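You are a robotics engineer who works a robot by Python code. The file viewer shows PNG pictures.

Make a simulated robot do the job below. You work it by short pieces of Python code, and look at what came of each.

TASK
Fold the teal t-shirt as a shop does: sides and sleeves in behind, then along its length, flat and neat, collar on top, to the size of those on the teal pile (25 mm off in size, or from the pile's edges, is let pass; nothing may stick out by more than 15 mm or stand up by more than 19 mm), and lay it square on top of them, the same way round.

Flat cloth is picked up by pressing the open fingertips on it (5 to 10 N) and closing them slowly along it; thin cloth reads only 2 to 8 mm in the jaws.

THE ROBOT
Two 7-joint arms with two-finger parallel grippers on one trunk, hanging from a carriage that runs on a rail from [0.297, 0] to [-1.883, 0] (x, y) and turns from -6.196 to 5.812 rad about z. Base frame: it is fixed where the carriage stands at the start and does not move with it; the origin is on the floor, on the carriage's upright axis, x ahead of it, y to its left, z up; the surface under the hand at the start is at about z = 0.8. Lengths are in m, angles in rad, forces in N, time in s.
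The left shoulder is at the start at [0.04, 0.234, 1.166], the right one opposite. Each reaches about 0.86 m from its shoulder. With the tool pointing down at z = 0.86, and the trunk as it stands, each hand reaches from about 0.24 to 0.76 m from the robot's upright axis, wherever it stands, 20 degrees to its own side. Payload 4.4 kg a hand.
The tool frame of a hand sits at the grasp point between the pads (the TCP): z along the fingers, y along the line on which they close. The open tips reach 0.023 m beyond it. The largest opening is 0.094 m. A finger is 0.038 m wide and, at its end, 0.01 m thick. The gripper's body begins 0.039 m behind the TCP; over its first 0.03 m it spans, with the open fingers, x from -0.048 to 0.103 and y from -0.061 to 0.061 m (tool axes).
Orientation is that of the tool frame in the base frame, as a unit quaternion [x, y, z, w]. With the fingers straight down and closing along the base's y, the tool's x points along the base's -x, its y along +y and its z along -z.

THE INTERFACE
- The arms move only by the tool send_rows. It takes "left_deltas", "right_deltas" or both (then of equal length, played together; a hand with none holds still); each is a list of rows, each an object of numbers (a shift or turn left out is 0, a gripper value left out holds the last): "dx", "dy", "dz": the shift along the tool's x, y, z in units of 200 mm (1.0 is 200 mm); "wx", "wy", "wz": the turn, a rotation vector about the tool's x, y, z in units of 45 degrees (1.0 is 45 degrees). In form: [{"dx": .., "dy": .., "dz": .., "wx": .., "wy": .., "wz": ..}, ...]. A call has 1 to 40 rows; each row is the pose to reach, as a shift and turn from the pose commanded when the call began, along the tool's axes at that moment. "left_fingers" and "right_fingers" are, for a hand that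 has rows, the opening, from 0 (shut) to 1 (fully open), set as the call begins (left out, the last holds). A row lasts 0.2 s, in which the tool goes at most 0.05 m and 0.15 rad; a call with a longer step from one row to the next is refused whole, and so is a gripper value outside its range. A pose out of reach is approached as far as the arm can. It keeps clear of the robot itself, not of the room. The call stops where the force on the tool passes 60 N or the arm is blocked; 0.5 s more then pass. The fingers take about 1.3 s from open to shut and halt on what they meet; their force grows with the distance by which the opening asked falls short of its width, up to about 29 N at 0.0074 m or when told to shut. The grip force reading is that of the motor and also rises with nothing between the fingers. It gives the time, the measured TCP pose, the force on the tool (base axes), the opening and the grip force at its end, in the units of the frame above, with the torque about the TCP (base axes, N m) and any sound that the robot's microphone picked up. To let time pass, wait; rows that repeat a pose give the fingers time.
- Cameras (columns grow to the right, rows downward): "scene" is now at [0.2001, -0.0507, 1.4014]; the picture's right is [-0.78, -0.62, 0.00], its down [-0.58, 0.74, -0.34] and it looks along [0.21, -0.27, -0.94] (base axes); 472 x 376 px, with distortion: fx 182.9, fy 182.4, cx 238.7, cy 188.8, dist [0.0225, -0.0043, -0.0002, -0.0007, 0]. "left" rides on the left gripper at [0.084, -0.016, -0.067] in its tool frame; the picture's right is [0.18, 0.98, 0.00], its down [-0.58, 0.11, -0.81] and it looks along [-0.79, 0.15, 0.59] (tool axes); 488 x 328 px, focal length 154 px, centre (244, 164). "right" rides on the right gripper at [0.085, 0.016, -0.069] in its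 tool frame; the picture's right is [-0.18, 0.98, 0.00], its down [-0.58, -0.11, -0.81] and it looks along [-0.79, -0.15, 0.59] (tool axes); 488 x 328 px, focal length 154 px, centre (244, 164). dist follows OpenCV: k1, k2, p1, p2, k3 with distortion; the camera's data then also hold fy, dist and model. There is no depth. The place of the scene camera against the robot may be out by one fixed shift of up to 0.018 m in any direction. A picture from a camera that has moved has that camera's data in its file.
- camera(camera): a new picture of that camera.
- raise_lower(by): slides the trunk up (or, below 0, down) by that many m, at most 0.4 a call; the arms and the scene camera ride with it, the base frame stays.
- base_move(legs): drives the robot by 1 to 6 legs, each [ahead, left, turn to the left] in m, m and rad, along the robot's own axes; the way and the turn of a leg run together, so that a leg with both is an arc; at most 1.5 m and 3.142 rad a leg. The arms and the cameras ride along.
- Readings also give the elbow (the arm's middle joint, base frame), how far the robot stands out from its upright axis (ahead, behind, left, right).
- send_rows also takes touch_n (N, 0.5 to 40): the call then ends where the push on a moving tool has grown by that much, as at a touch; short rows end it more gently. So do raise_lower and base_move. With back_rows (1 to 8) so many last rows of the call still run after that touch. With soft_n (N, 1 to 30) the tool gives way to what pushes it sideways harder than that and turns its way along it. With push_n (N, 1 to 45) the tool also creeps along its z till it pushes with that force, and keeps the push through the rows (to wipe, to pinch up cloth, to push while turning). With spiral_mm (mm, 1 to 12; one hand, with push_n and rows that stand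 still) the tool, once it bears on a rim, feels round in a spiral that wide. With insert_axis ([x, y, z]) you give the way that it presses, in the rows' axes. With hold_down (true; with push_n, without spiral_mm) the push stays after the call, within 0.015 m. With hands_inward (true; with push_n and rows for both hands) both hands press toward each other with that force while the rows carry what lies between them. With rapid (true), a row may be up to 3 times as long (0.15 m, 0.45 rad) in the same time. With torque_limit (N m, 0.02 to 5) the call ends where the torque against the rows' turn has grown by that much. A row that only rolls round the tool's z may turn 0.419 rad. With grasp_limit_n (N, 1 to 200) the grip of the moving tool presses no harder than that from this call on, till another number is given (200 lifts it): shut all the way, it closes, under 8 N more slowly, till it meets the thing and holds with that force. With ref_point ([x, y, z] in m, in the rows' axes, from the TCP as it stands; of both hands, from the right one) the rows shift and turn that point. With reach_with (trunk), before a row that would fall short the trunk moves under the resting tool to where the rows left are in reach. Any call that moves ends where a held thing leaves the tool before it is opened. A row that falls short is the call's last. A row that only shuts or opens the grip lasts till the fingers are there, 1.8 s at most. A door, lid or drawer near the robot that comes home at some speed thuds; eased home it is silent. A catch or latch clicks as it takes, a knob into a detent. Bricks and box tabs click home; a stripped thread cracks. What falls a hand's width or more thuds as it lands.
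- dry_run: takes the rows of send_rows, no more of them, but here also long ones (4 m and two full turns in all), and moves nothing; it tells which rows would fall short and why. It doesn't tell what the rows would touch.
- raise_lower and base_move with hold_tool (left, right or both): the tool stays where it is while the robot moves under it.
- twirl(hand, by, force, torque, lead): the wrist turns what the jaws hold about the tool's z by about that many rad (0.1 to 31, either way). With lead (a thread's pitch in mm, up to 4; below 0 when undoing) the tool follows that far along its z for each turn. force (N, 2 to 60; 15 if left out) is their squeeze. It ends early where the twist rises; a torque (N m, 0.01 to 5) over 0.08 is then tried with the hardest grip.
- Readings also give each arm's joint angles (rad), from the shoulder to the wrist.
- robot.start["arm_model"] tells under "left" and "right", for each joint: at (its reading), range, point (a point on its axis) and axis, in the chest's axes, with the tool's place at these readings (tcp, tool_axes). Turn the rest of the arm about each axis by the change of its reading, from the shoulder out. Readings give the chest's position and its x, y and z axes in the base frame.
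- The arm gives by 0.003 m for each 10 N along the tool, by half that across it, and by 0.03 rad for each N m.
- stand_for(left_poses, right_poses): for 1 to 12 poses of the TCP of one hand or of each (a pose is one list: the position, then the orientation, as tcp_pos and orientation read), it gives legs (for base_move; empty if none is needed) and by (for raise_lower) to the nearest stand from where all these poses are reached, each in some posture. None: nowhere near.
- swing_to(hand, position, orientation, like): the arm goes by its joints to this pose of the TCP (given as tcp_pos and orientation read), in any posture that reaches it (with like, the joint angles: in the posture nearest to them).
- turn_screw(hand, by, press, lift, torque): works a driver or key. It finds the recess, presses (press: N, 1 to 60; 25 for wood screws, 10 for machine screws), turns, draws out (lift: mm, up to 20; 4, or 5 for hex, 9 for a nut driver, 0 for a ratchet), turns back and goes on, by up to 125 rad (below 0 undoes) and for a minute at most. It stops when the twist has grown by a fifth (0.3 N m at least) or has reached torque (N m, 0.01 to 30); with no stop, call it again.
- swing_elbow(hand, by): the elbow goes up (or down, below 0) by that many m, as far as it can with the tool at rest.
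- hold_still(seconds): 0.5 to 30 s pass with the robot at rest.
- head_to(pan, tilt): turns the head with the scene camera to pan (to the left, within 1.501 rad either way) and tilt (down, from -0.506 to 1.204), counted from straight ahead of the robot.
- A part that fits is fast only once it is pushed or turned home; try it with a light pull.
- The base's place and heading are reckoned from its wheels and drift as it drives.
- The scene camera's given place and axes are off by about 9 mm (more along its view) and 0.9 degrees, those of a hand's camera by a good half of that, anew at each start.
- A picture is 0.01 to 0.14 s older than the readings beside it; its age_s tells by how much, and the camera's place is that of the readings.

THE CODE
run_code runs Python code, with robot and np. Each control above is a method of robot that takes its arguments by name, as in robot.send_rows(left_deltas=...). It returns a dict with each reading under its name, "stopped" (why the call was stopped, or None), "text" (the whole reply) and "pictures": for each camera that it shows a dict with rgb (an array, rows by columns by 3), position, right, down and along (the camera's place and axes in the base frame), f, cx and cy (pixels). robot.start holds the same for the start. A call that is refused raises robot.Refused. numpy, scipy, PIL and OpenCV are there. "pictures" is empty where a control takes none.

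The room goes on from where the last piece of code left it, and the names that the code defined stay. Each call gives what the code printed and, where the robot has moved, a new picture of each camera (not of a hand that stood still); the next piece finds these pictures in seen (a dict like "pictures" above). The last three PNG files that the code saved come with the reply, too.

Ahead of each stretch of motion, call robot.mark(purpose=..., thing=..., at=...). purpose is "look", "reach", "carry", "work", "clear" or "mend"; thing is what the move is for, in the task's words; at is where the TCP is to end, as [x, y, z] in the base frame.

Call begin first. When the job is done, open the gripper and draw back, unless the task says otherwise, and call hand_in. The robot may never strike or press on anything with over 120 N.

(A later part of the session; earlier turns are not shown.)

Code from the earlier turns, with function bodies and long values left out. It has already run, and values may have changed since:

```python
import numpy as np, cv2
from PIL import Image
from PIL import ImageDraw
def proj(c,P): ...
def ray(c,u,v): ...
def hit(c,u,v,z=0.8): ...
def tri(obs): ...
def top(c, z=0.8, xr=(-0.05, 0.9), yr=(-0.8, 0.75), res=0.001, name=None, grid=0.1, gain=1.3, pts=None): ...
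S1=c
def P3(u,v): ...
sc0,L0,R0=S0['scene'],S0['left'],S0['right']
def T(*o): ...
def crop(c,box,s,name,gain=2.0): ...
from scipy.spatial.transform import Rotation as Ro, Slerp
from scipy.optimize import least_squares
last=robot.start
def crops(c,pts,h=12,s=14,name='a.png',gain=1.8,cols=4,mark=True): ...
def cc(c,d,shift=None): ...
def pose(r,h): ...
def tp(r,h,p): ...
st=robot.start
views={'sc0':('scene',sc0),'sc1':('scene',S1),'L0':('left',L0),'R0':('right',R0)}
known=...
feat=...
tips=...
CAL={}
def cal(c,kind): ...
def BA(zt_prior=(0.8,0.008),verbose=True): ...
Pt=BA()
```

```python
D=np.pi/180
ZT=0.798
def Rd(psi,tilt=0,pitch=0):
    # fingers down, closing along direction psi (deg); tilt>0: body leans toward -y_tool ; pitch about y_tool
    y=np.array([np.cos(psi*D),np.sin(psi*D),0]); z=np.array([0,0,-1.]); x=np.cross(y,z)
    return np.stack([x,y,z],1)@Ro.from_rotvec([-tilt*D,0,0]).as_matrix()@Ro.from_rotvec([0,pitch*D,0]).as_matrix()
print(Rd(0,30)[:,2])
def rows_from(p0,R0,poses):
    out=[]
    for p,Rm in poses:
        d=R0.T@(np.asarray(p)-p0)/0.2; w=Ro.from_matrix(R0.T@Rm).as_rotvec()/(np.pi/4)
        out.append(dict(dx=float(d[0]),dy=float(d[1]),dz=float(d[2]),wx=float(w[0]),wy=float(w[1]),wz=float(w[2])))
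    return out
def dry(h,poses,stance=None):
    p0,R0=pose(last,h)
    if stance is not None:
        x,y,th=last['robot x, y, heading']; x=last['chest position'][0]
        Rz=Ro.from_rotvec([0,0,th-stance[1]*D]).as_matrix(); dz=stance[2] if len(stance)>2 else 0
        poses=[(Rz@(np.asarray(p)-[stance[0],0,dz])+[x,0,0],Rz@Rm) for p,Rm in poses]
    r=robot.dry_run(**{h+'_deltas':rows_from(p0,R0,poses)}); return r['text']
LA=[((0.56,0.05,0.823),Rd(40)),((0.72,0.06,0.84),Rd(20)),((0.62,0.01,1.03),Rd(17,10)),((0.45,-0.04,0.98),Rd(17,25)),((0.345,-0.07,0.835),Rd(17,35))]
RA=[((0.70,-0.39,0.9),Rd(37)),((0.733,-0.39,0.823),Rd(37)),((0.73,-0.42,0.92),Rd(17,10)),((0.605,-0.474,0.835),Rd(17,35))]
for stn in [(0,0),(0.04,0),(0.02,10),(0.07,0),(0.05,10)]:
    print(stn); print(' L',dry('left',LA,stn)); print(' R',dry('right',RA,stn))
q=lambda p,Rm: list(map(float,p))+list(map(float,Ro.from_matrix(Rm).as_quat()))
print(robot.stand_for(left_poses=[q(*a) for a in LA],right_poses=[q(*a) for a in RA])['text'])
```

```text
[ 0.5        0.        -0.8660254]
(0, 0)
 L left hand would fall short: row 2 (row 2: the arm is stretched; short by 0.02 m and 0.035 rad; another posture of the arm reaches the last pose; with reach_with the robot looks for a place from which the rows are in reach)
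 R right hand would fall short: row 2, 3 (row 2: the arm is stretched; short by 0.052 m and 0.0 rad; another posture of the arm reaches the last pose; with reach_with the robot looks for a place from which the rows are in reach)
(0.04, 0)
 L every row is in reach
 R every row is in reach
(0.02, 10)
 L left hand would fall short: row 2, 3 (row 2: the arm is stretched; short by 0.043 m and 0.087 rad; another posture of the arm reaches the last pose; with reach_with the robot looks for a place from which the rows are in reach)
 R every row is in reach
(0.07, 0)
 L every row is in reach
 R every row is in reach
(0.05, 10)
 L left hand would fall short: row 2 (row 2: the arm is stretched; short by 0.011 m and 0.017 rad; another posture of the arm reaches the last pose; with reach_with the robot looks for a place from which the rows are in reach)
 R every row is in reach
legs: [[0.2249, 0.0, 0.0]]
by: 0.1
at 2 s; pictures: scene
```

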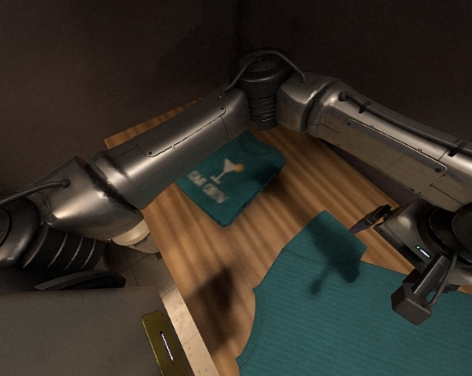

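```python
from scipy.interpolate import CubicSpline, PchipInterpolator
LOG=[]
def upd(r,show=True):
    global last
    last=r; LOG.append(r)
    if show:
        print('t',r['time'],'stopped:',r['stopped'])
        for h in ('left','right'):
            if h+'_tcp_pos' in r:
                p,Rm=pose(r,h)
                print(' ',h,np.round(p,4),'psi %.1f'%(np.arctan2(Rm[1,1],Rm[0,1])/D),'z',np.round(Rm[:,2],2),'F',r[h+'_contact_force'],'w',r[h+'_grip_width'],'g',r[h+'_grasp_force'],'elb',r[h+'_elbow'])
        extra=[l for l in r['text'].split('\n') if not l.startswith(('left_','right_','time','trunk travel','robot x','stands out','chest','head pan'))]
        if extra: print('  ',extra)
    return r
def curve(p0,R0,wps,knots=None):
    Ps=np.array([p0]+[np.asarray(w[0],float) for w in wps]); Rs=[R0]+[w[1] for w in wps]
    rv=[np.zeros(3)]+[Ro.from_matrix(R0.T@Rm).as_rotvec() for Rm in Rs[1:]]
    if knots is None:
        d=[max(np.linalg.norm(Ps[i+1]-Ps[i]),Ro.from_matrix(Rs[i].T@Rs[i+1]).magnitude()/3,1e-4) for i in range(len(wps))]
        knots=np.concatenate([[0],np.cumsum(d)]); knots/=knots[-1]
    fp=PchipInterpolator(knots,Ps); fr=PchipInterpolator(knots,np.array(rv))
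    return lambda s:(fp(s),R0@Ro.from_rotvec(fr(s)).as_matrix())
def ease(n,a=0.25):
    t=(np.arange(n)+0.5)/n; v=np.minimum(1,np.minimum(t,1-t)/a); v=np.maximum(v,0.15); s=np.cumsum(v); return s/s[-1]
def plan(left=None,right=None,step=0.04,rstep=0.12,knots=None,nmin=2):
    f={}
    for h,w in (('left',left),('right',right)):
        if w is not None: f[h]=w if callable(w) else curve(*pose(last,h),w,knots)
    for n in range(nmin,41):
        ok=True; out={}
        for h in f:
            ps=[pose(last,h)]+[f[h](s) for s in ease(n)]; out[h]=ps[1:]
            for a,b in zip(ps[:-1],ps[1:]):
                if np.linalg.norm(a[0]-b[0])>step or Ro.from_matrix(a[1].T@b[1]).magnitude()>rstep: ok=False
        if ok: return out
    raise ValueError('too long')
def args_of(pl): return {h+'_deltas':rows_from(*pose(last,h),ps) for h,ps in pl.items()}
def check(pl): 
    t=robot.dry_run(**args_of(pl))['text']; print(len(next(iter(pl.values()))),'rows:',t); return 'short' not in t
def run(pl,lf=None,rf=None,**kw):
    a=args_of(pl)
    if lf is not None: a['left_fingers']=float(lf/0.094)
    if rf is not None: a['right_fingers']=float(rf/0.094)
    return upd(robot.send_rows(**a,**kw))
def shot(k): return cal(robot.camera(camera=k)['pictures'][k],k)
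def big(c,name,s=3,gain=1.5):
    im=np.clip(c['rgb'].astype(float)*gain,0,255).astype(np.uint8)
    Image.fromarray(im).resize((im.shape[1]*s,im.shape[0]*s),Image.BICUBIC).save(name)
print(dry('left',LA,(0.09,0)),dry('right',RA,(0.09,0)))
robot.mark(purpose="reach", thing="teal t-shirt, far sleeve and hem corner", at=[0.555,0.045,0.87])
upd(robot.base_move(legs=[[0.09,0,0]]))
print(last['robot x, y, heading'],last['chest position'])
L1=shot('left'); R1=shot('right'); S2=shot('scene')
upd(robot.head_to(pan=-0.62,tilt=1.2),False)
S3=shot('scene')
pl=plan(left=[((0.555,0.045,0.875),Rd(40))],right=[((0.56,-0.43,0.97),Rd(62)),((0.695,-0.40,0.885),Rd(37))])
if check(pl): run(pl,lf=0.042,rf=0.042)
S4=shot('scene'); L2=shot('left'); R2=shot('right')
big(L2,'a.png');big(R2,'b.png');top(S4,ZT,xr=(0,0.85),yr=(-0.75,0.4),name='c.png');
```

```text
every row is in reach every row is in reach
t 3.8 stopped: None
  left [ 0.5358 -0.0422  1.0753] psi 89.9 z [-0. -0. -1.] F [-1.7, -1.5, 0.7] w 0.0941 g 0.0 elb [0.502, 0.28, 1.189]
  right [ 0.422  -0.4478  1.0443] psi 90.1 z [ 0. -0. -1.] F [-0.5, -0.9, -0.9] w 0.0941 g 0.0 elb [0.138, -0.595, 1.271]
[0.0889, -0.0006, -0.001] [0.0894, 0.0, 1.1664]
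11 rows: every row is in reach
t 10.2 stopped: None
  left [0.5554 0.0447 0.8751] psi 40.3 z [-0.  0. -1.] F [1.7, 1.6, 0.1] w 0.0416 g 0.1 elb [0.476, 0.358, 1.085]
  right [ 0.6949 -0.3994  0.8849] psi 37.0 z [ 0.  0. -1.] F [0.7, -0.4, -0.8] w 0.0421 g 0.0 elb [0.381, -0.491, 1.054]
   ["left joints allow a turn about the tool's z of: [3.491, -2.618]", "right joints allow a turn about the tool's z of: [1.745, -4.189]"]
at 10 s; pictures: scene, right, left, a.png, b.png, c.png
```

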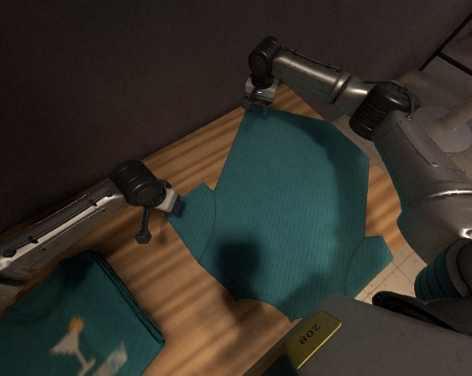

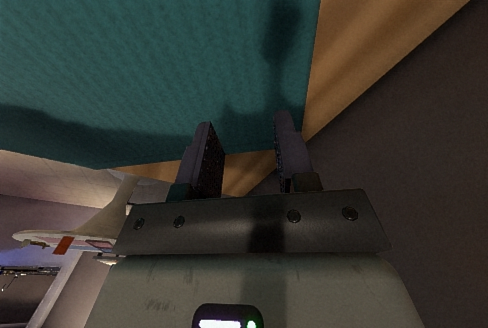

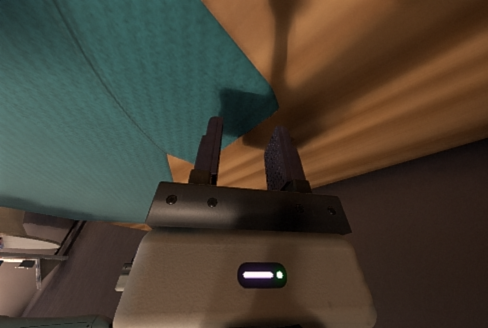

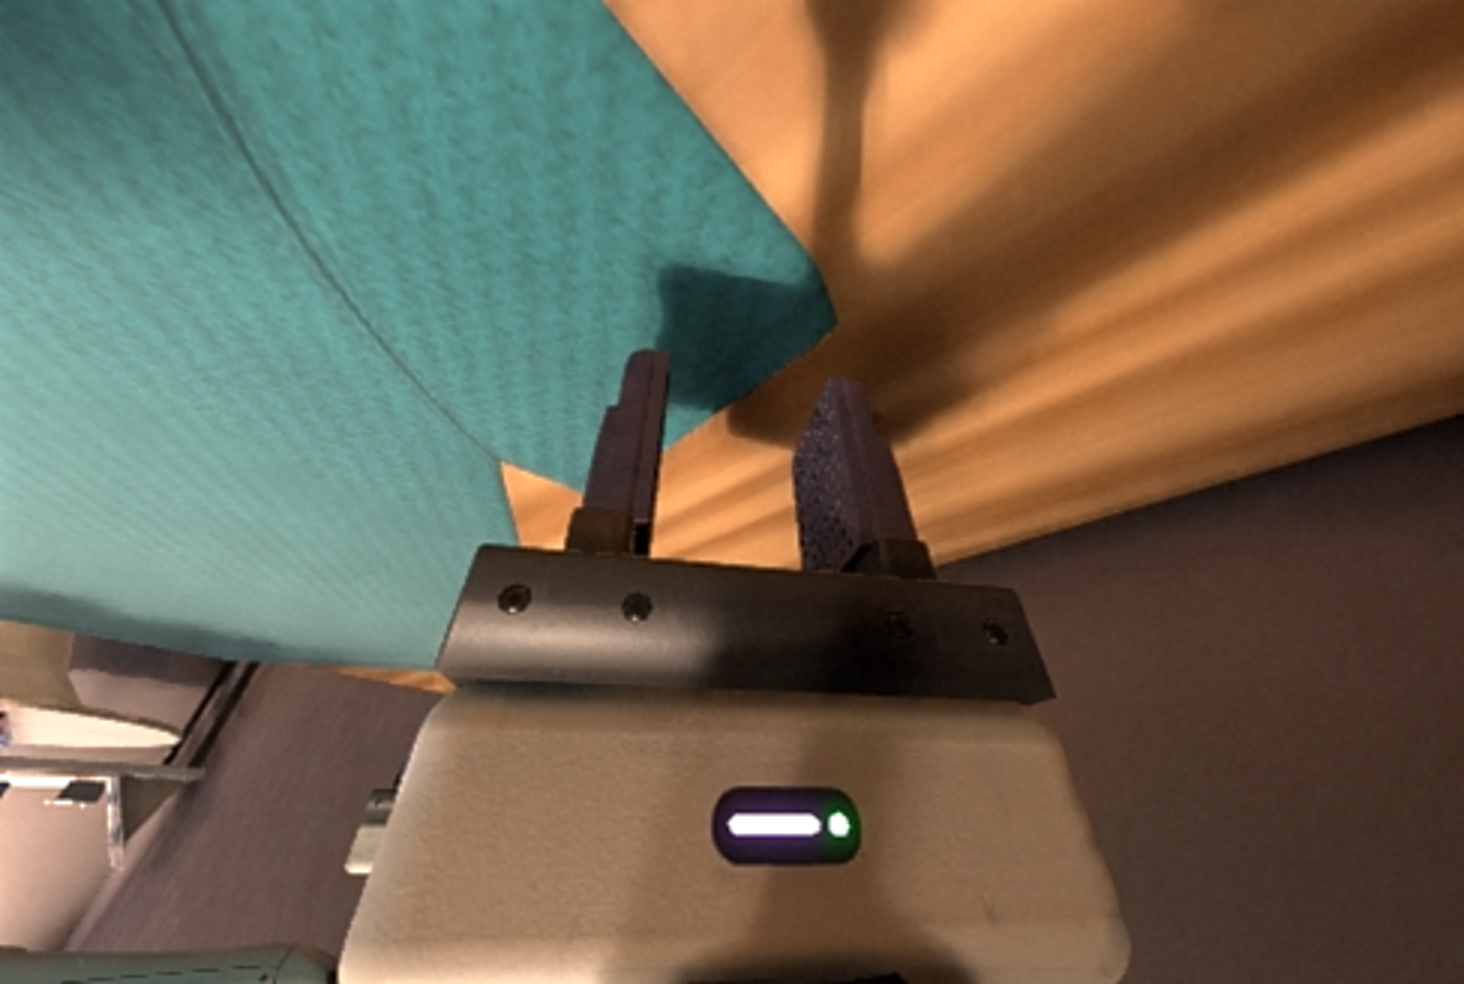

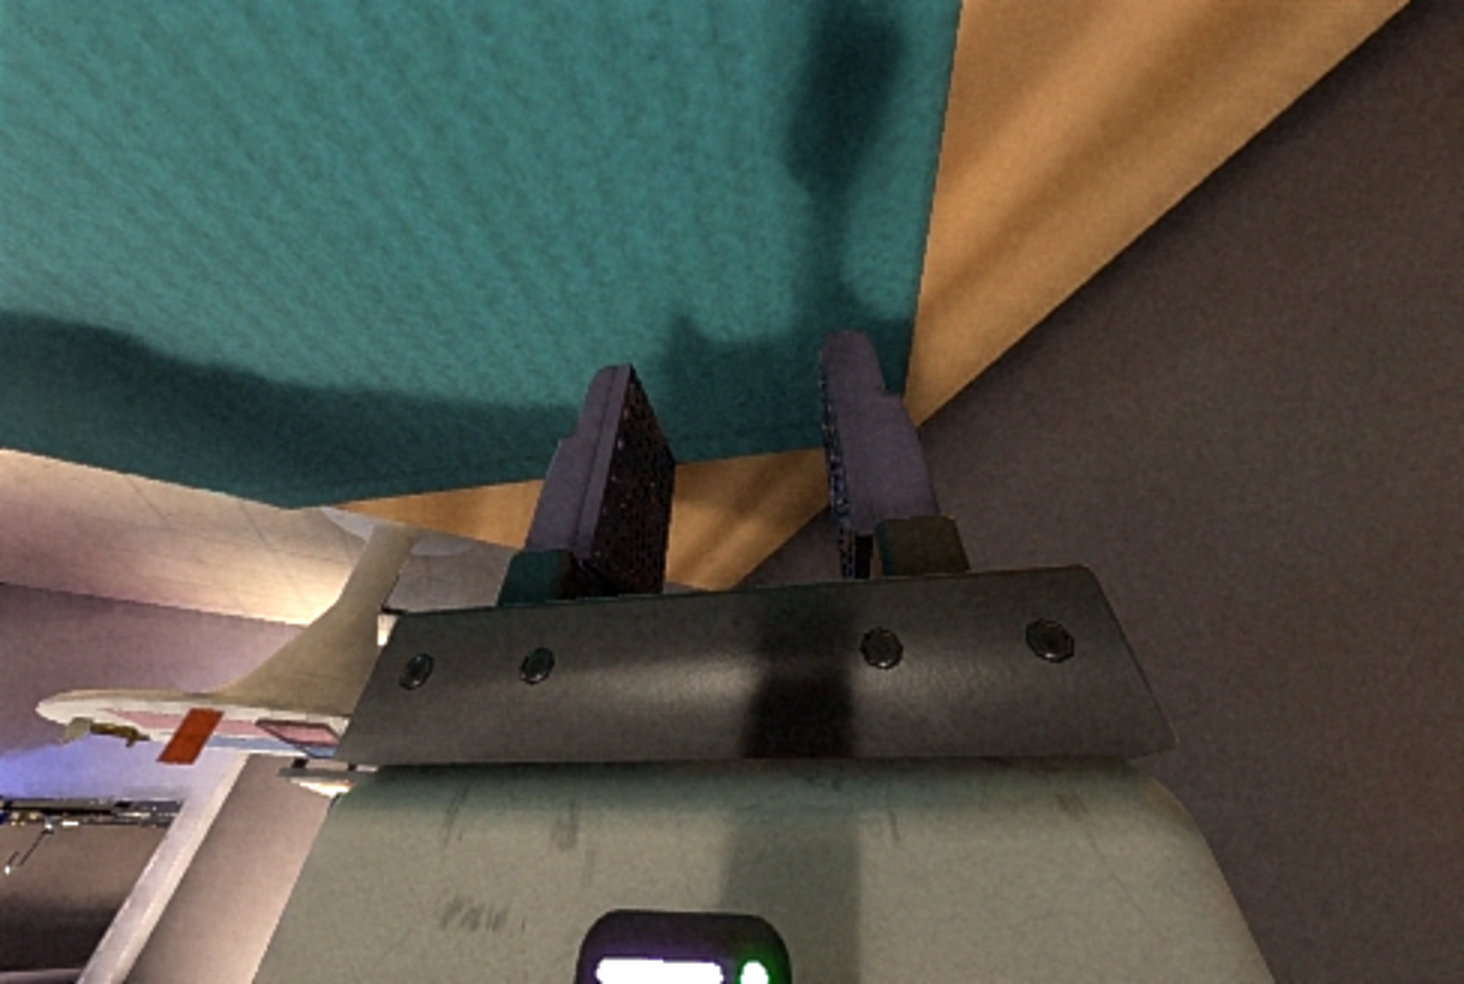

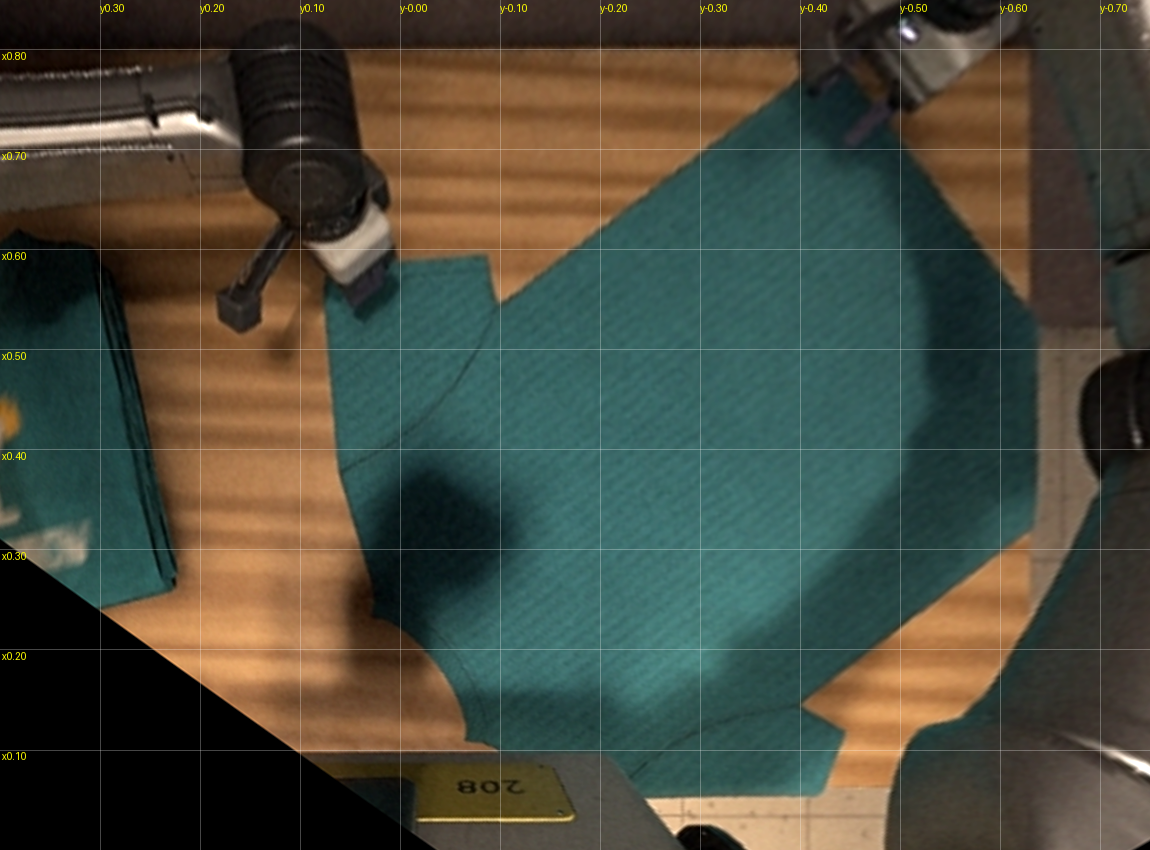

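```python
def foot(p,psi,w):
    y=np.array([np.cos(psi*D),np.sin(psi*D)]); x=np.array([-y[1],y[0]]); p=np.array(p[:2])
    return [p+sx*0.019*x+sy*(w/2+o)*y for sx in(-1,0,1) for sy in(-1,1) for o in(0,0.01)]
top(L2,ZT+.002,xr=(0.45,0.68),yr=(-0.12,0.14),res=0.0003,grid=0.02,name='a.png',pts=foot((0.558,0.048),42,0.042))
top(R2,ZT+.002,xr=(0.62,0.85),yr=(-0.54,-0.28),res=0.0003,grid=0.02,name='b.png',pts=foot((0.731,-0.394),37,0.042))
top(S2,0.85,xr=(0.15,0.7),yr=(0.15,0.7),res=0.0006,name='c.png',gain=2.2,grid=0.05);
```

```text
at 10 s; pictures: a.png, b.png, c.png
```

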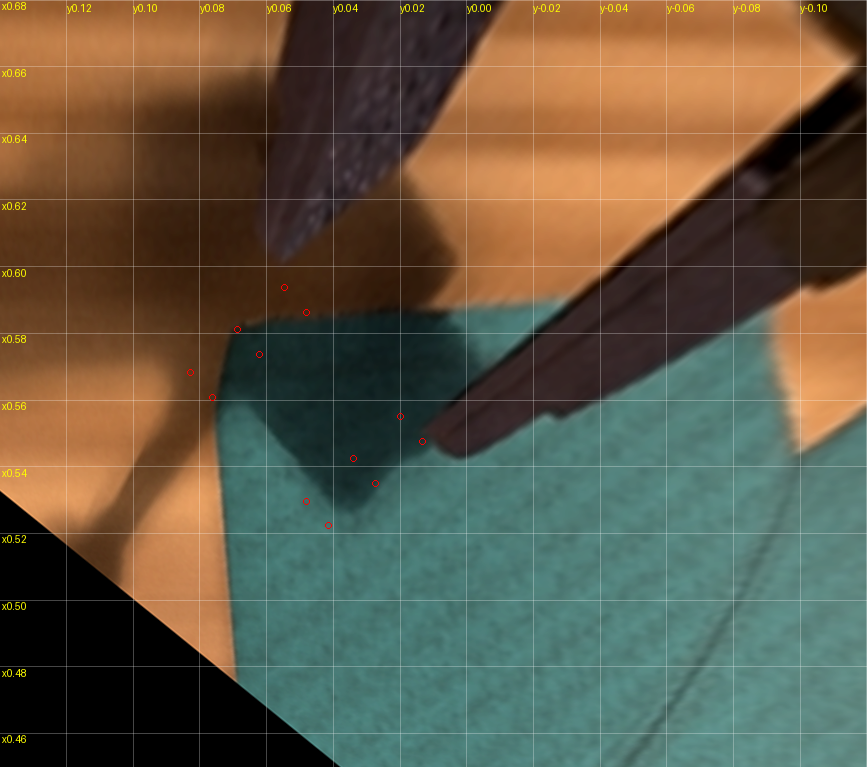

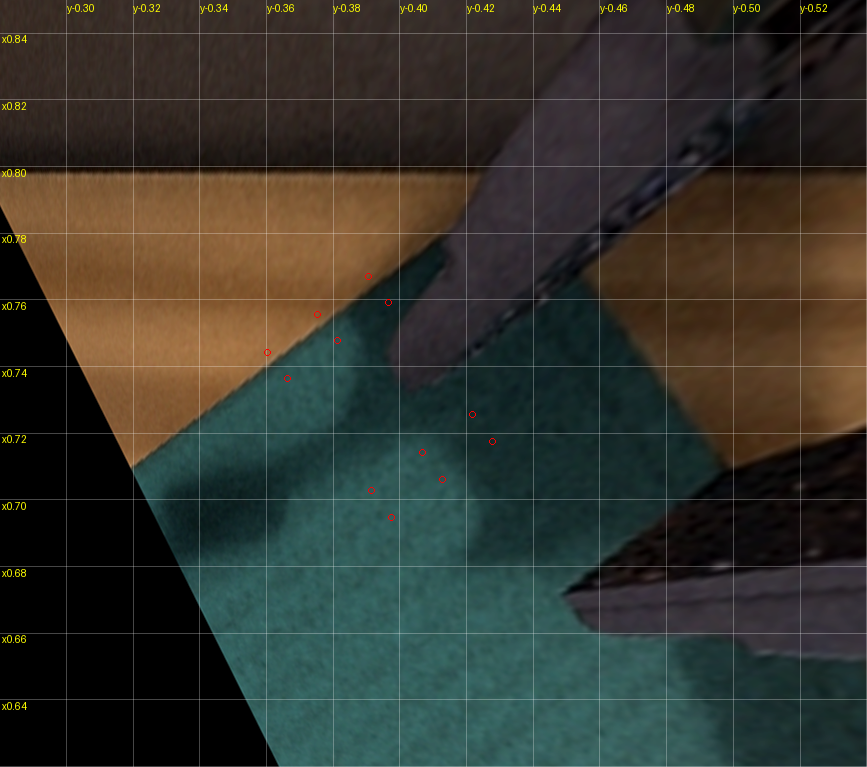

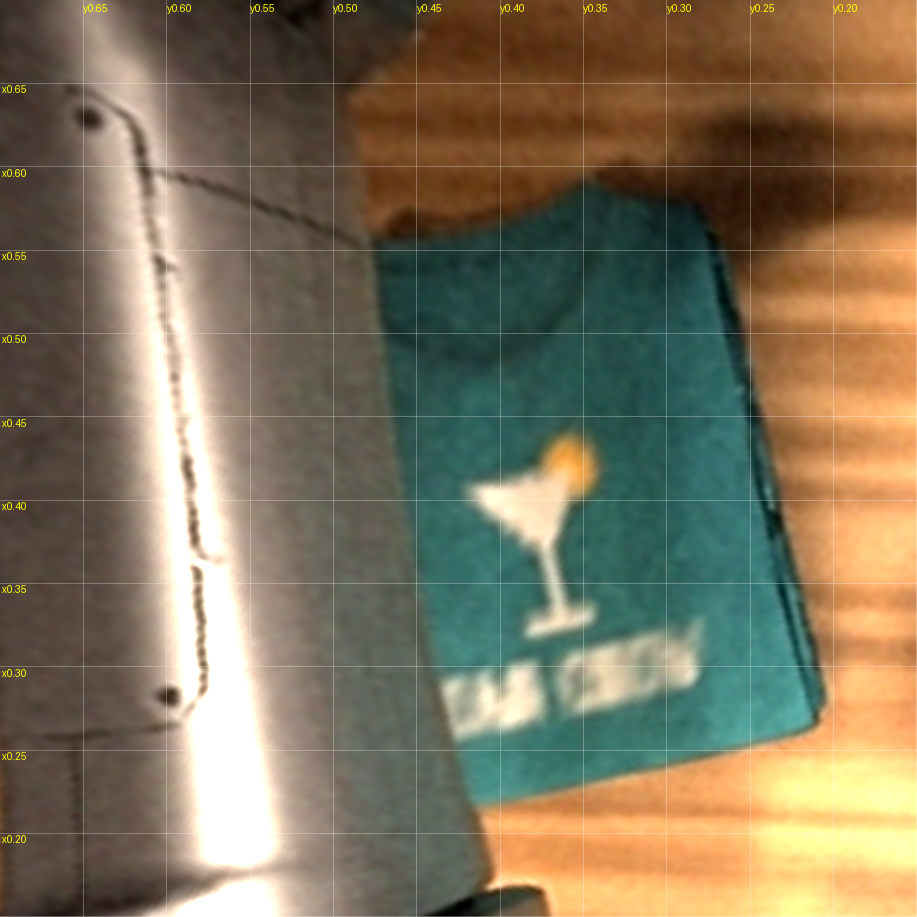

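```python
robot.mark(purpose="reach", thing="teal t-shirt, far sleeve and hem corner", at=[0.556,0.046,0.822])
pl=plan(left=[((0.556,0.046,0.832),Rd(42))],right=[((0.722,-0.395,0.85),Rd(37)),((0.728,-0.394,0.832),Rd(37))],step=0.022)
run(pl)
def still(n,hands=('left','right')): return {h+'_deltas':[dict(dx=0.0)]*n for h in hands}
if not last['stopped'] and abs(last['right_contact_force'][0])<6:
    upd(robot.send_rows(**still(7),push_n=7))
```

```text
t 11.4 stopped: None
  left [0.5559 0.0459 0.8317] psi 41.6 z [-0. -0. -1.] F [0.0, 1.9, 0.7] w 0.0416 g 0.0 elb [0.47, 0.355, 1.06]
  right [ 0.7279 -0.3953  0.8315] psi 37.1 z [ 0.  0. -1.] F [-0.7, -0.3, -0.4] w 0.0421 g 0.0 elb [0.408, -0.45, 1.034]
   ["left joints allow a turn about the tool's z of: [3.491, -2.793]", "right joints allow a turn about the tool's z of: [1.92, -4.189]"]
t 12.9 stopped: None
  left [0.5565 0.0458 0.8258] psi 41.6 z [ 0. -0. -1.] F [-0.3, 1.3, 7.2] w 0.0416 g 0.0 elb [0.469, 0.354, 1.057]
  right [ 0.7288 -0.3949  0.8252] psi 37.0 z [-0. -0. -1.] F [-2.7, -3.1, 5.7] w 0.0422 g 0.4 elb [0.409, -0.447, 1.031]
   ["left joints allow a turn about the tool's z of: [3.491, -2.793]", "right joints allow a turn about the tool's z of: [1.92, -4.189]"]
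at 13 s; pictures: scene, right, left
```

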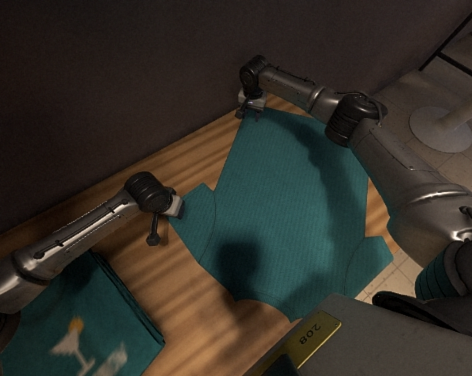

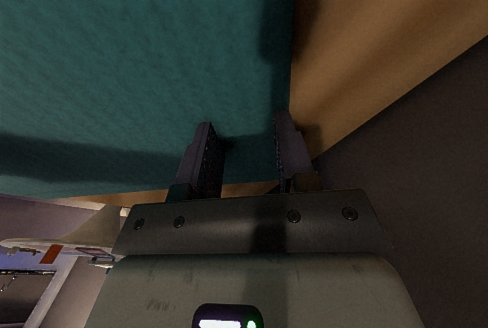

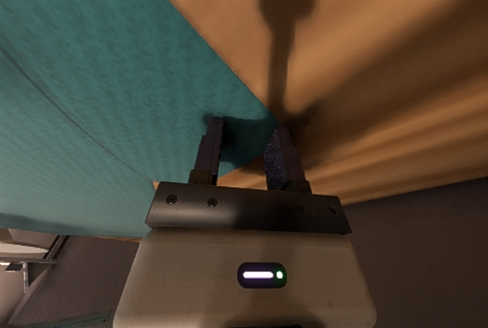

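```python
robot.mark(purpose="reach", thing="teal t-shirt, pinch far sleeve and hem corner", at=[0.556,0.046,0.825])
upd(robot.send_rows(**still(8),push_n=7,left_fingers=0,right_fingers=0,grasp_limit_n=7.5))
L=shot('left'); R=shot('right'); S=shot('scene')
crop(L,(140,50,340,210),6,'a.png',2.0); crop(R,(140,50,340,210),6,'b.png',2.0); top(S,0.802,xr=(0,0.85),yr=(-0.75,0.4),name='c.png');
```

```text
t 17.7 stopped: None
  left [0.5571 0.0451 0.826 ] psi 41.5 z [ 0. -0. -1.] F [0.2, -1.8, 5.0] w 0.0042 g 8.9 elb [0.469, 0.354, 1.057]
  right [ 0.7298 -0.3947  0.8252] psi 37.0 z [ 0. -0. -1.] F [0.0, -1.5, 7.4] w 0.0067 g 5.0 elb [0.409, -0.447, 1.031]
   ["left joints allow a turn about the tool's z of: [3.491, -2.793]", "right joints allow a turn about the tool's z of: [1.92, -4.189]"]
at 18 s; pictures: scene, right, left, a.png, b.png, c.png
```

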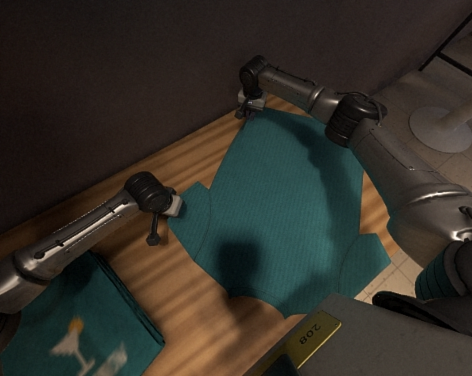

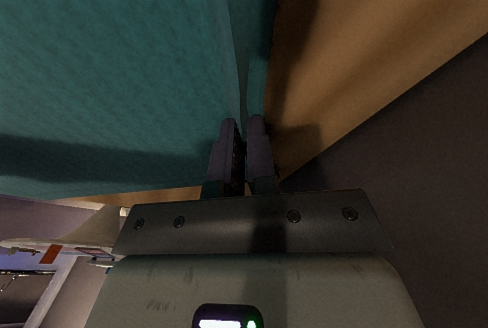

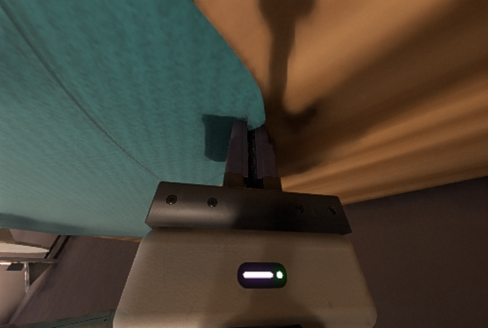

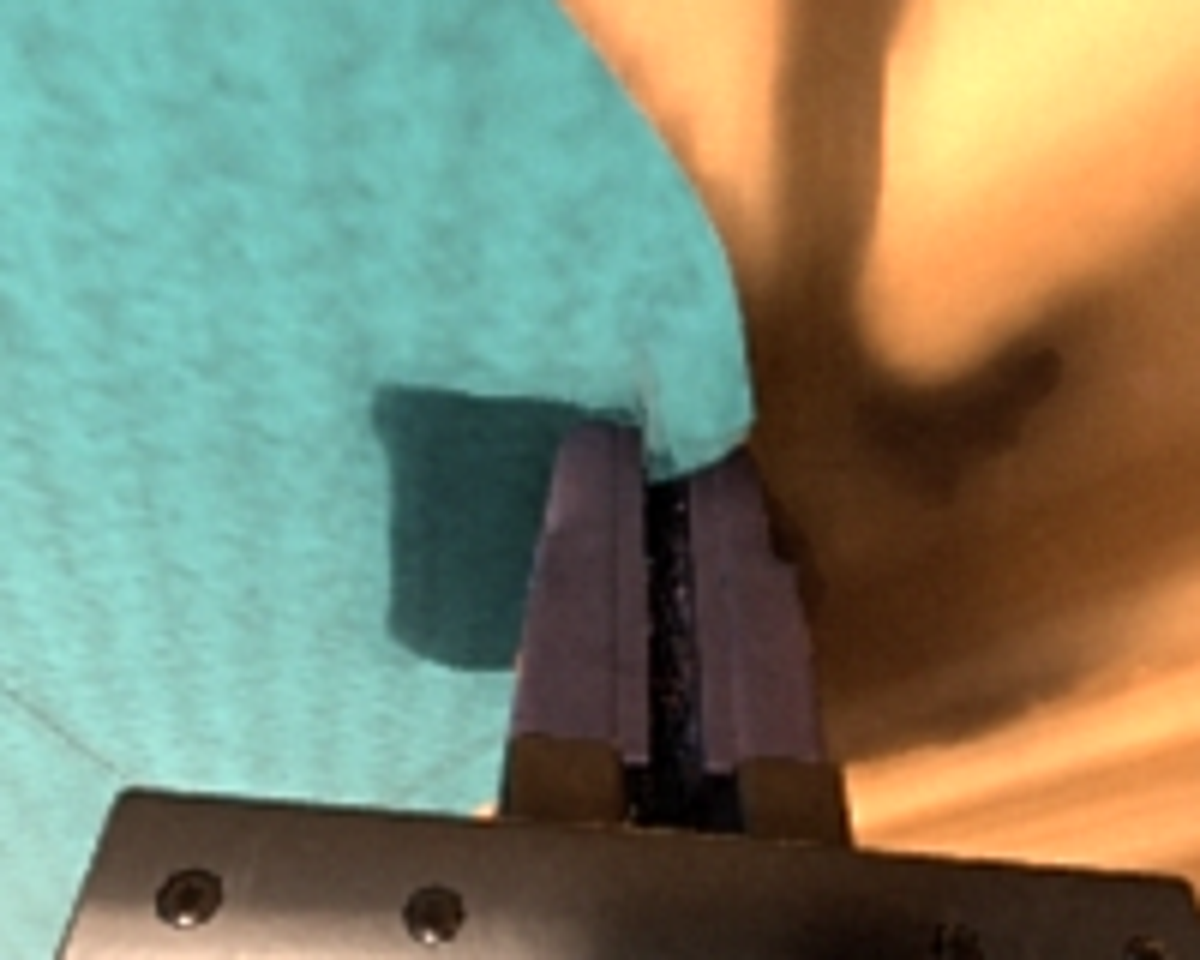

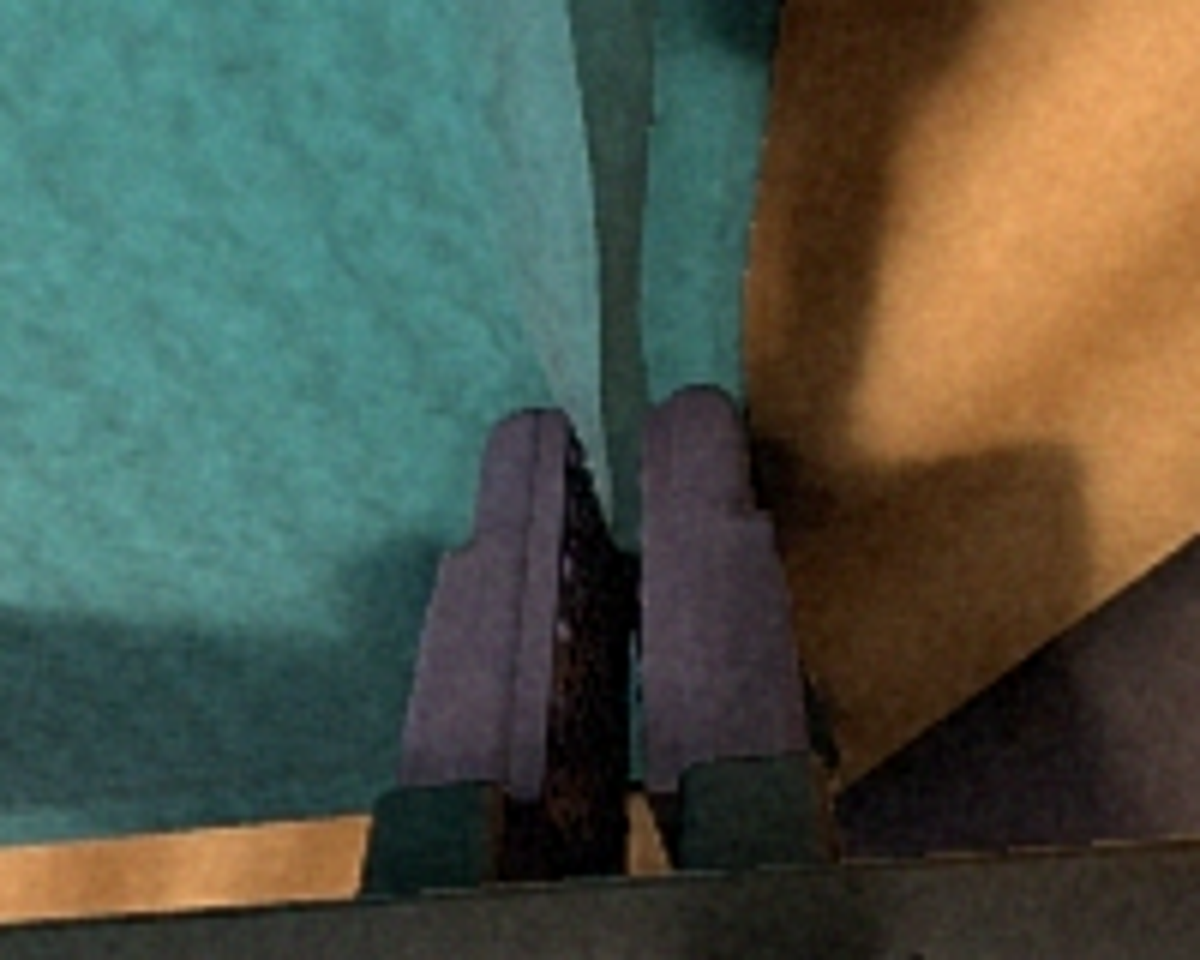

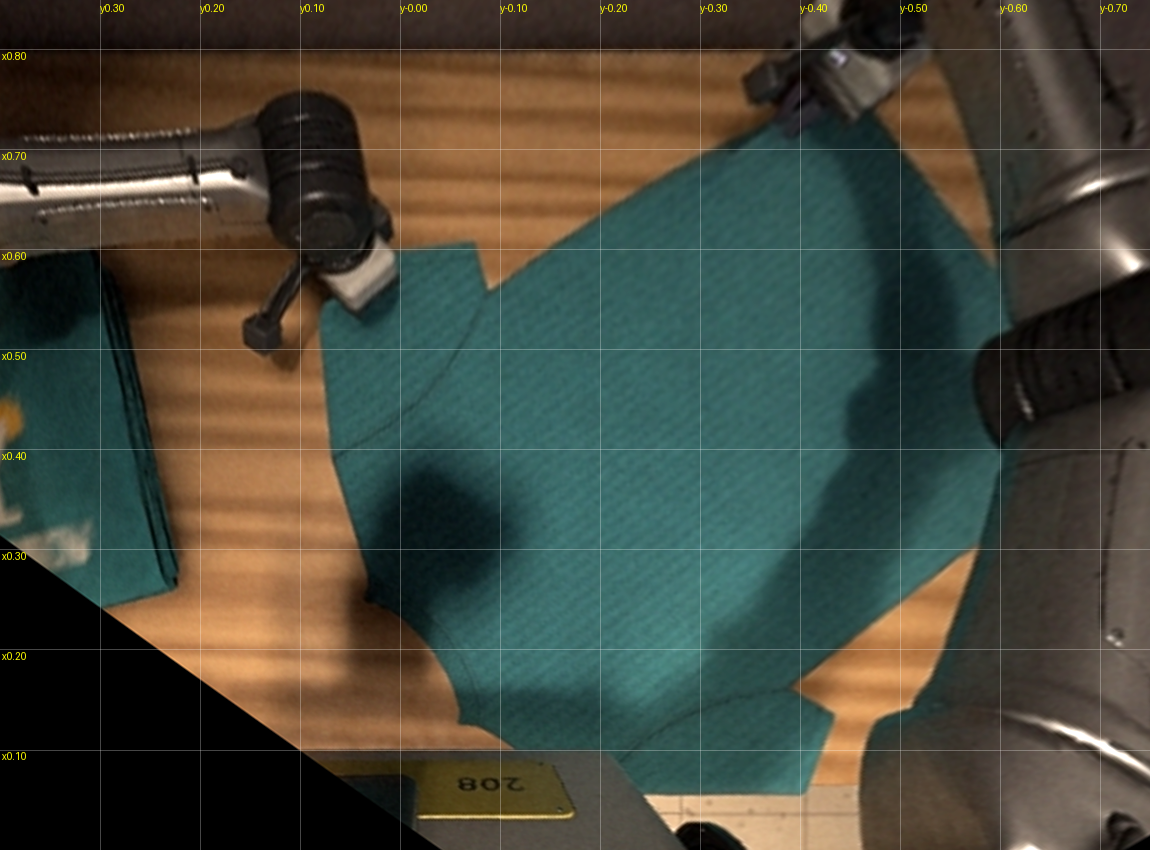

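```python
ZT=0.800
def tipP(xy,h,Rm): return (np.array([xy[0],xy[1],ZT+h])-0.023*Rm[:,2],Rm)
def tip(h): return tp(last,h,[0,0,0.023])
def rot2(a): return np.array([[np.cos(a),-np.sin(a)],[np.sin(a),np.cos(a)]])
l0=tip('left')[:2]; r0=tip('right')[:2]
l1=np.array([0.760,0.028]); dirv=np.array([-0.022,-0.471]); dirv/=np.linalg.norm(dirv)
r1=l1+dirv*np.linalg.norm(r0-l0)
th=np.arctan2(*(r1-l1)[::-1])-np.arctan2(*(r0-l0)[::-1]); piv=np.linalg.solve(np.eye(2)-rot2(th),l1-rot2(th)@l0)
print(th/D,piv,r1)
def mk(p0,psi0,tilt1,h1):
    def f(s):
        xy=piv+rot2(th*s)@(p0-piv); h=0.003+(h1-0.003)*min(1,s/0.08)
        return tipP(xy,h,Rd(psi0+th/D*s,tilt1*s))
    return f
pl=plan(left=mk(l0,41.5,20,0.016),right=mk(r0,37,12,0.014),step=0.02)
robot.mark(purpose="work", thing="teal t-shirt, draw it fully onto the table", at=list(map(float,pl['left'][-1][0])))
if check(pl): run(pl,lf=0,rf=0,grasp_limit_n=25)
L=shot('left'); R=shot('right'); S=shot('scene')
big(S,'a.png'); top(S,0.802,xr=(0,0.85),yr=(-0.75,0.4),name='c.png');
```

```text
-24.11269697616999 [ 0.61873812 -0.43832506] [ 0.73795426 -0.44397927]
14 rows: every row is in reach
t 21.1 stopped: None
  left [0.751  0.0279 0.8343] psi 17.3 z [ 0.33  0.11 -0.94] F [-2.3, -1.3, -1.6] w 0.0032 g 29.0 elb [0.495, 0.25, 1.079]
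  right [ 0.7312 -0.4447  0.832 ] psi 12.9 z [ 0.2   0.05 -0.98] F [-0.3, -0.8, -0.8] w 0.0045 g 28.3 elb [0.376, -0.481, 1.025]
   ["left joints allow a turn about the tool's z of: [2.793, -4.014]", "right joints allow a turn about the tool's z of: [1.571, -4.538]"]
at 21 s; pictures: scene, right, left, a.png, c.png
```

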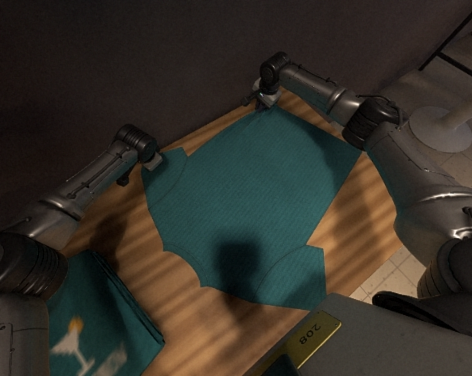

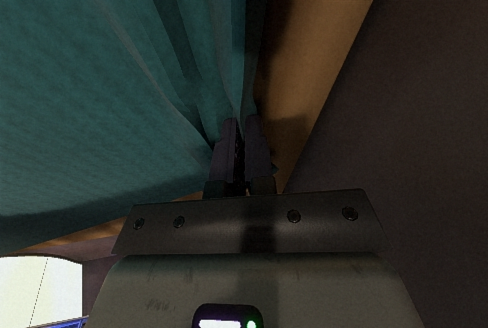

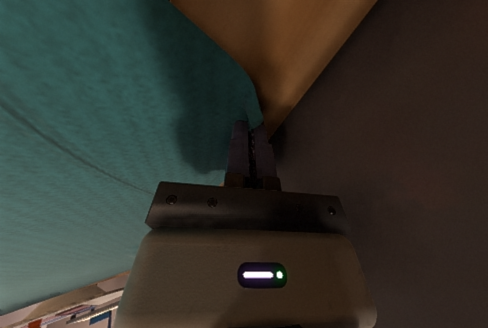

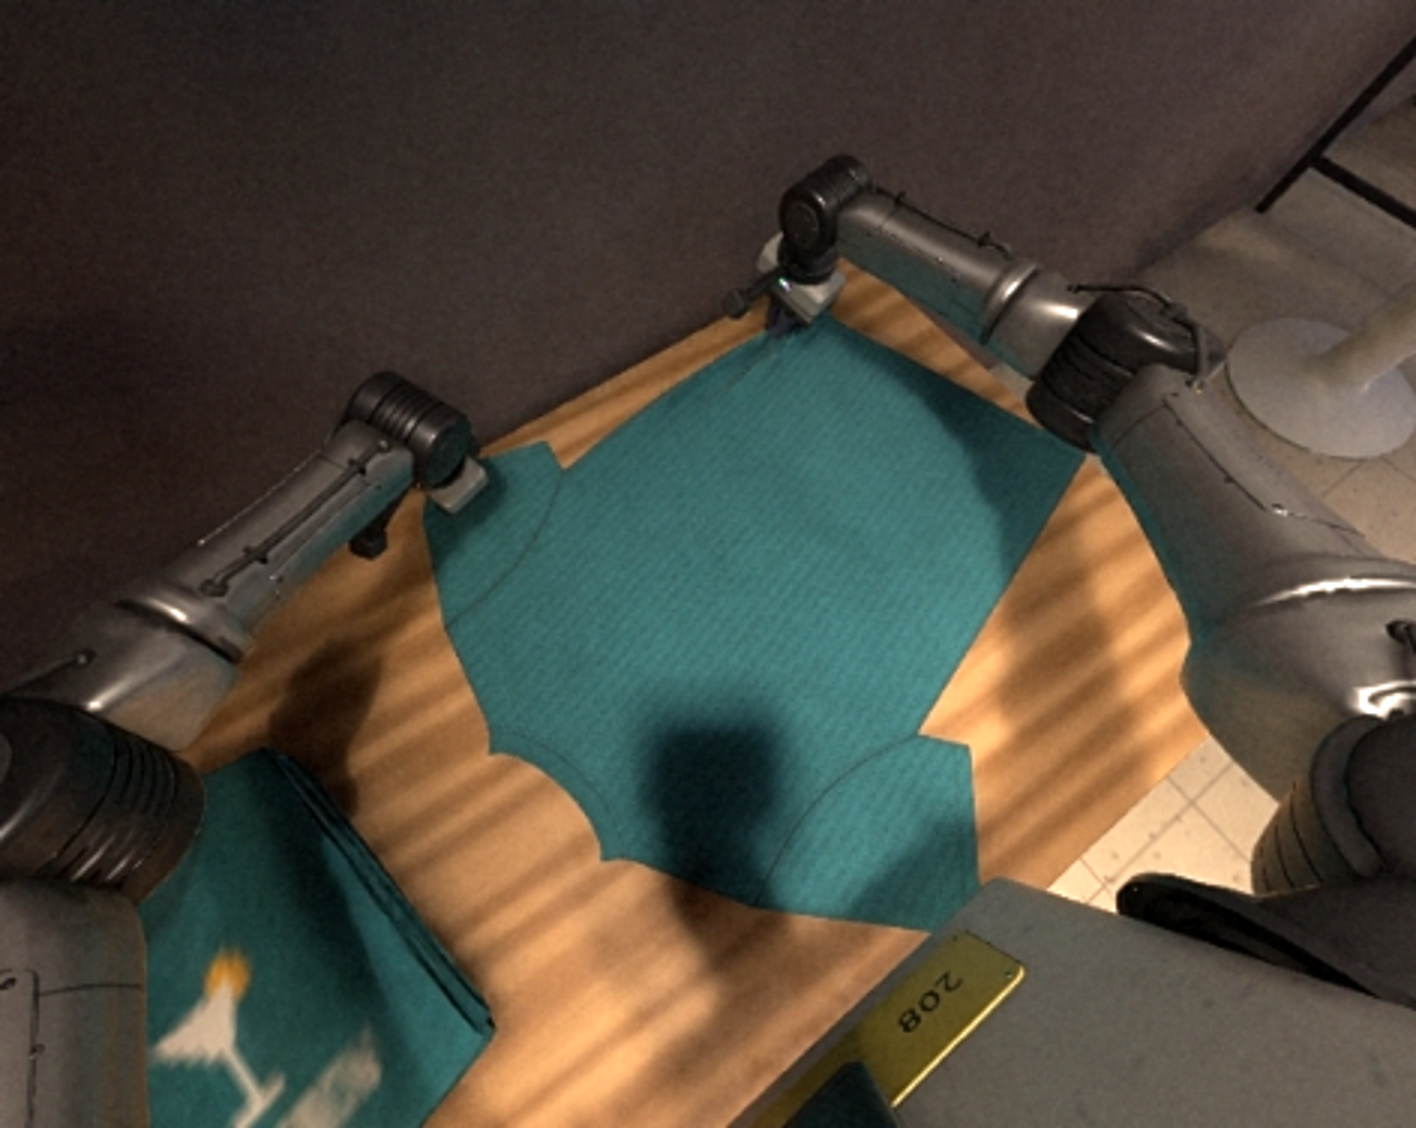

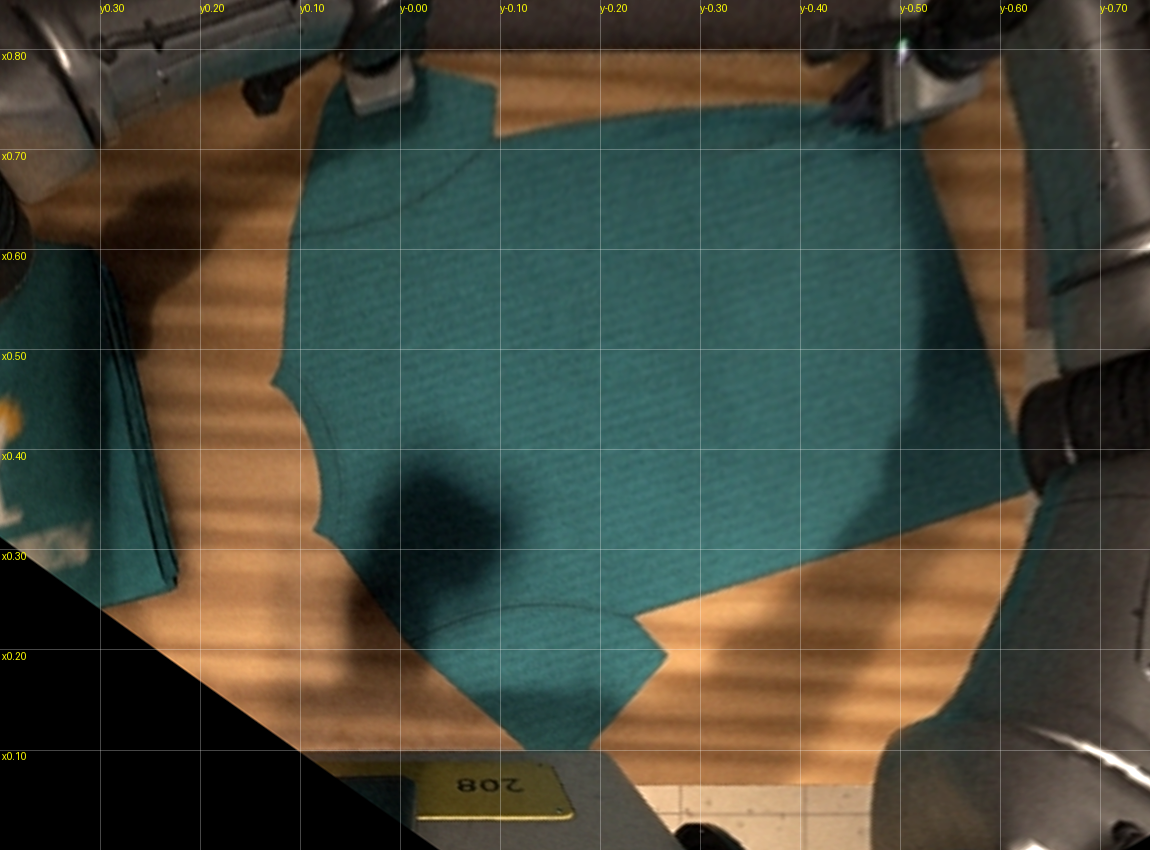

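```python
phi=-72.6; O=np.array([0.387,0.106])
def frame(phi): 
    a=np.array([np.cos(phi*D),np.sin(phi*D)]); return a,np.array([-a[1],a[0]])
av,lv=frame(phi)
def W(al,la): return O+al*av+la*lv
def SF(p): d=np.asarray(p)[:2]-O; return np.array([d@av,d@lv])
print(SF(tip('left')),SF(tip('right')))
aL=SF(tip('left'))[0]; aR=SF(tip('right'))[0]
ps=phi+90
F=0.14
wl=[];wr=[];ths=[30,60,90,120,145,163]
for t in ths:
    c,s=np.cos(t*D),np.sin(t*D); u=t/180
    wl.append(tipP(W(aL,F+0.003+0.186*c),0.008+0.86*0.186*s,Rd(ps,20+15*u)))
    wr.append(tipP(W(aR,min(0.166,F+0.003+0.058*c)),0.012+0.85*0.058*s,Rd(ps,14+21*u)))
pl=plan(left=wl,right=wr,knots=np.array([0]+ths)/ths[-1],step=0.03)
robot.mark(purpose="work", thing="teal t-shirt, fold far side and sleeve in", at=list(map(float,pl['left'][-1][0])))
if check(pl): run(pl)
L=shot('left'); R=shot('right'); S=shot('scene')
def grid_pts(F1=0.14,F2=-0.14): return [W(al,la) for al in np.arange(0,0.72,0.05) for la in (F1,F2)]
big(S,'a.png'); big(R,'b.png',2,2); top(S,0.804,xr=(0,0.85),yr=(-0.75,0.4),name='c.png',pts=grid_pts());
```

```text
[0.18329583 0.33190927] [0.62880687 0.16844007]
25 rows: every row is in reach
t 26.5 stopped: None
  left [ 0.3973 -0.0846  0.8739] psi 17.6 z [ 0.53  0.17 -0.83] F [-0.3, 0.6, 0.5] w 0.0032 g 28.9 elb [0.491, 0.136, 1.126]
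  right [ 0.6471 -0.4721  0.8459] psi 17.3 z [ 0.52  0.16 -0.84] F [0.4, 0.2, -0.6] w 0.0043 g 28.9 elb [0.25, -0.569, 1.045]
   ["left joints allow a turn about the tool's z of: [4.189, -2.094]", "right joints allow a turn about the tool's z of: [1.396, -4.538]"]
at 27 s; pictures: scene, right, left, a.png, b.png, c.png
```

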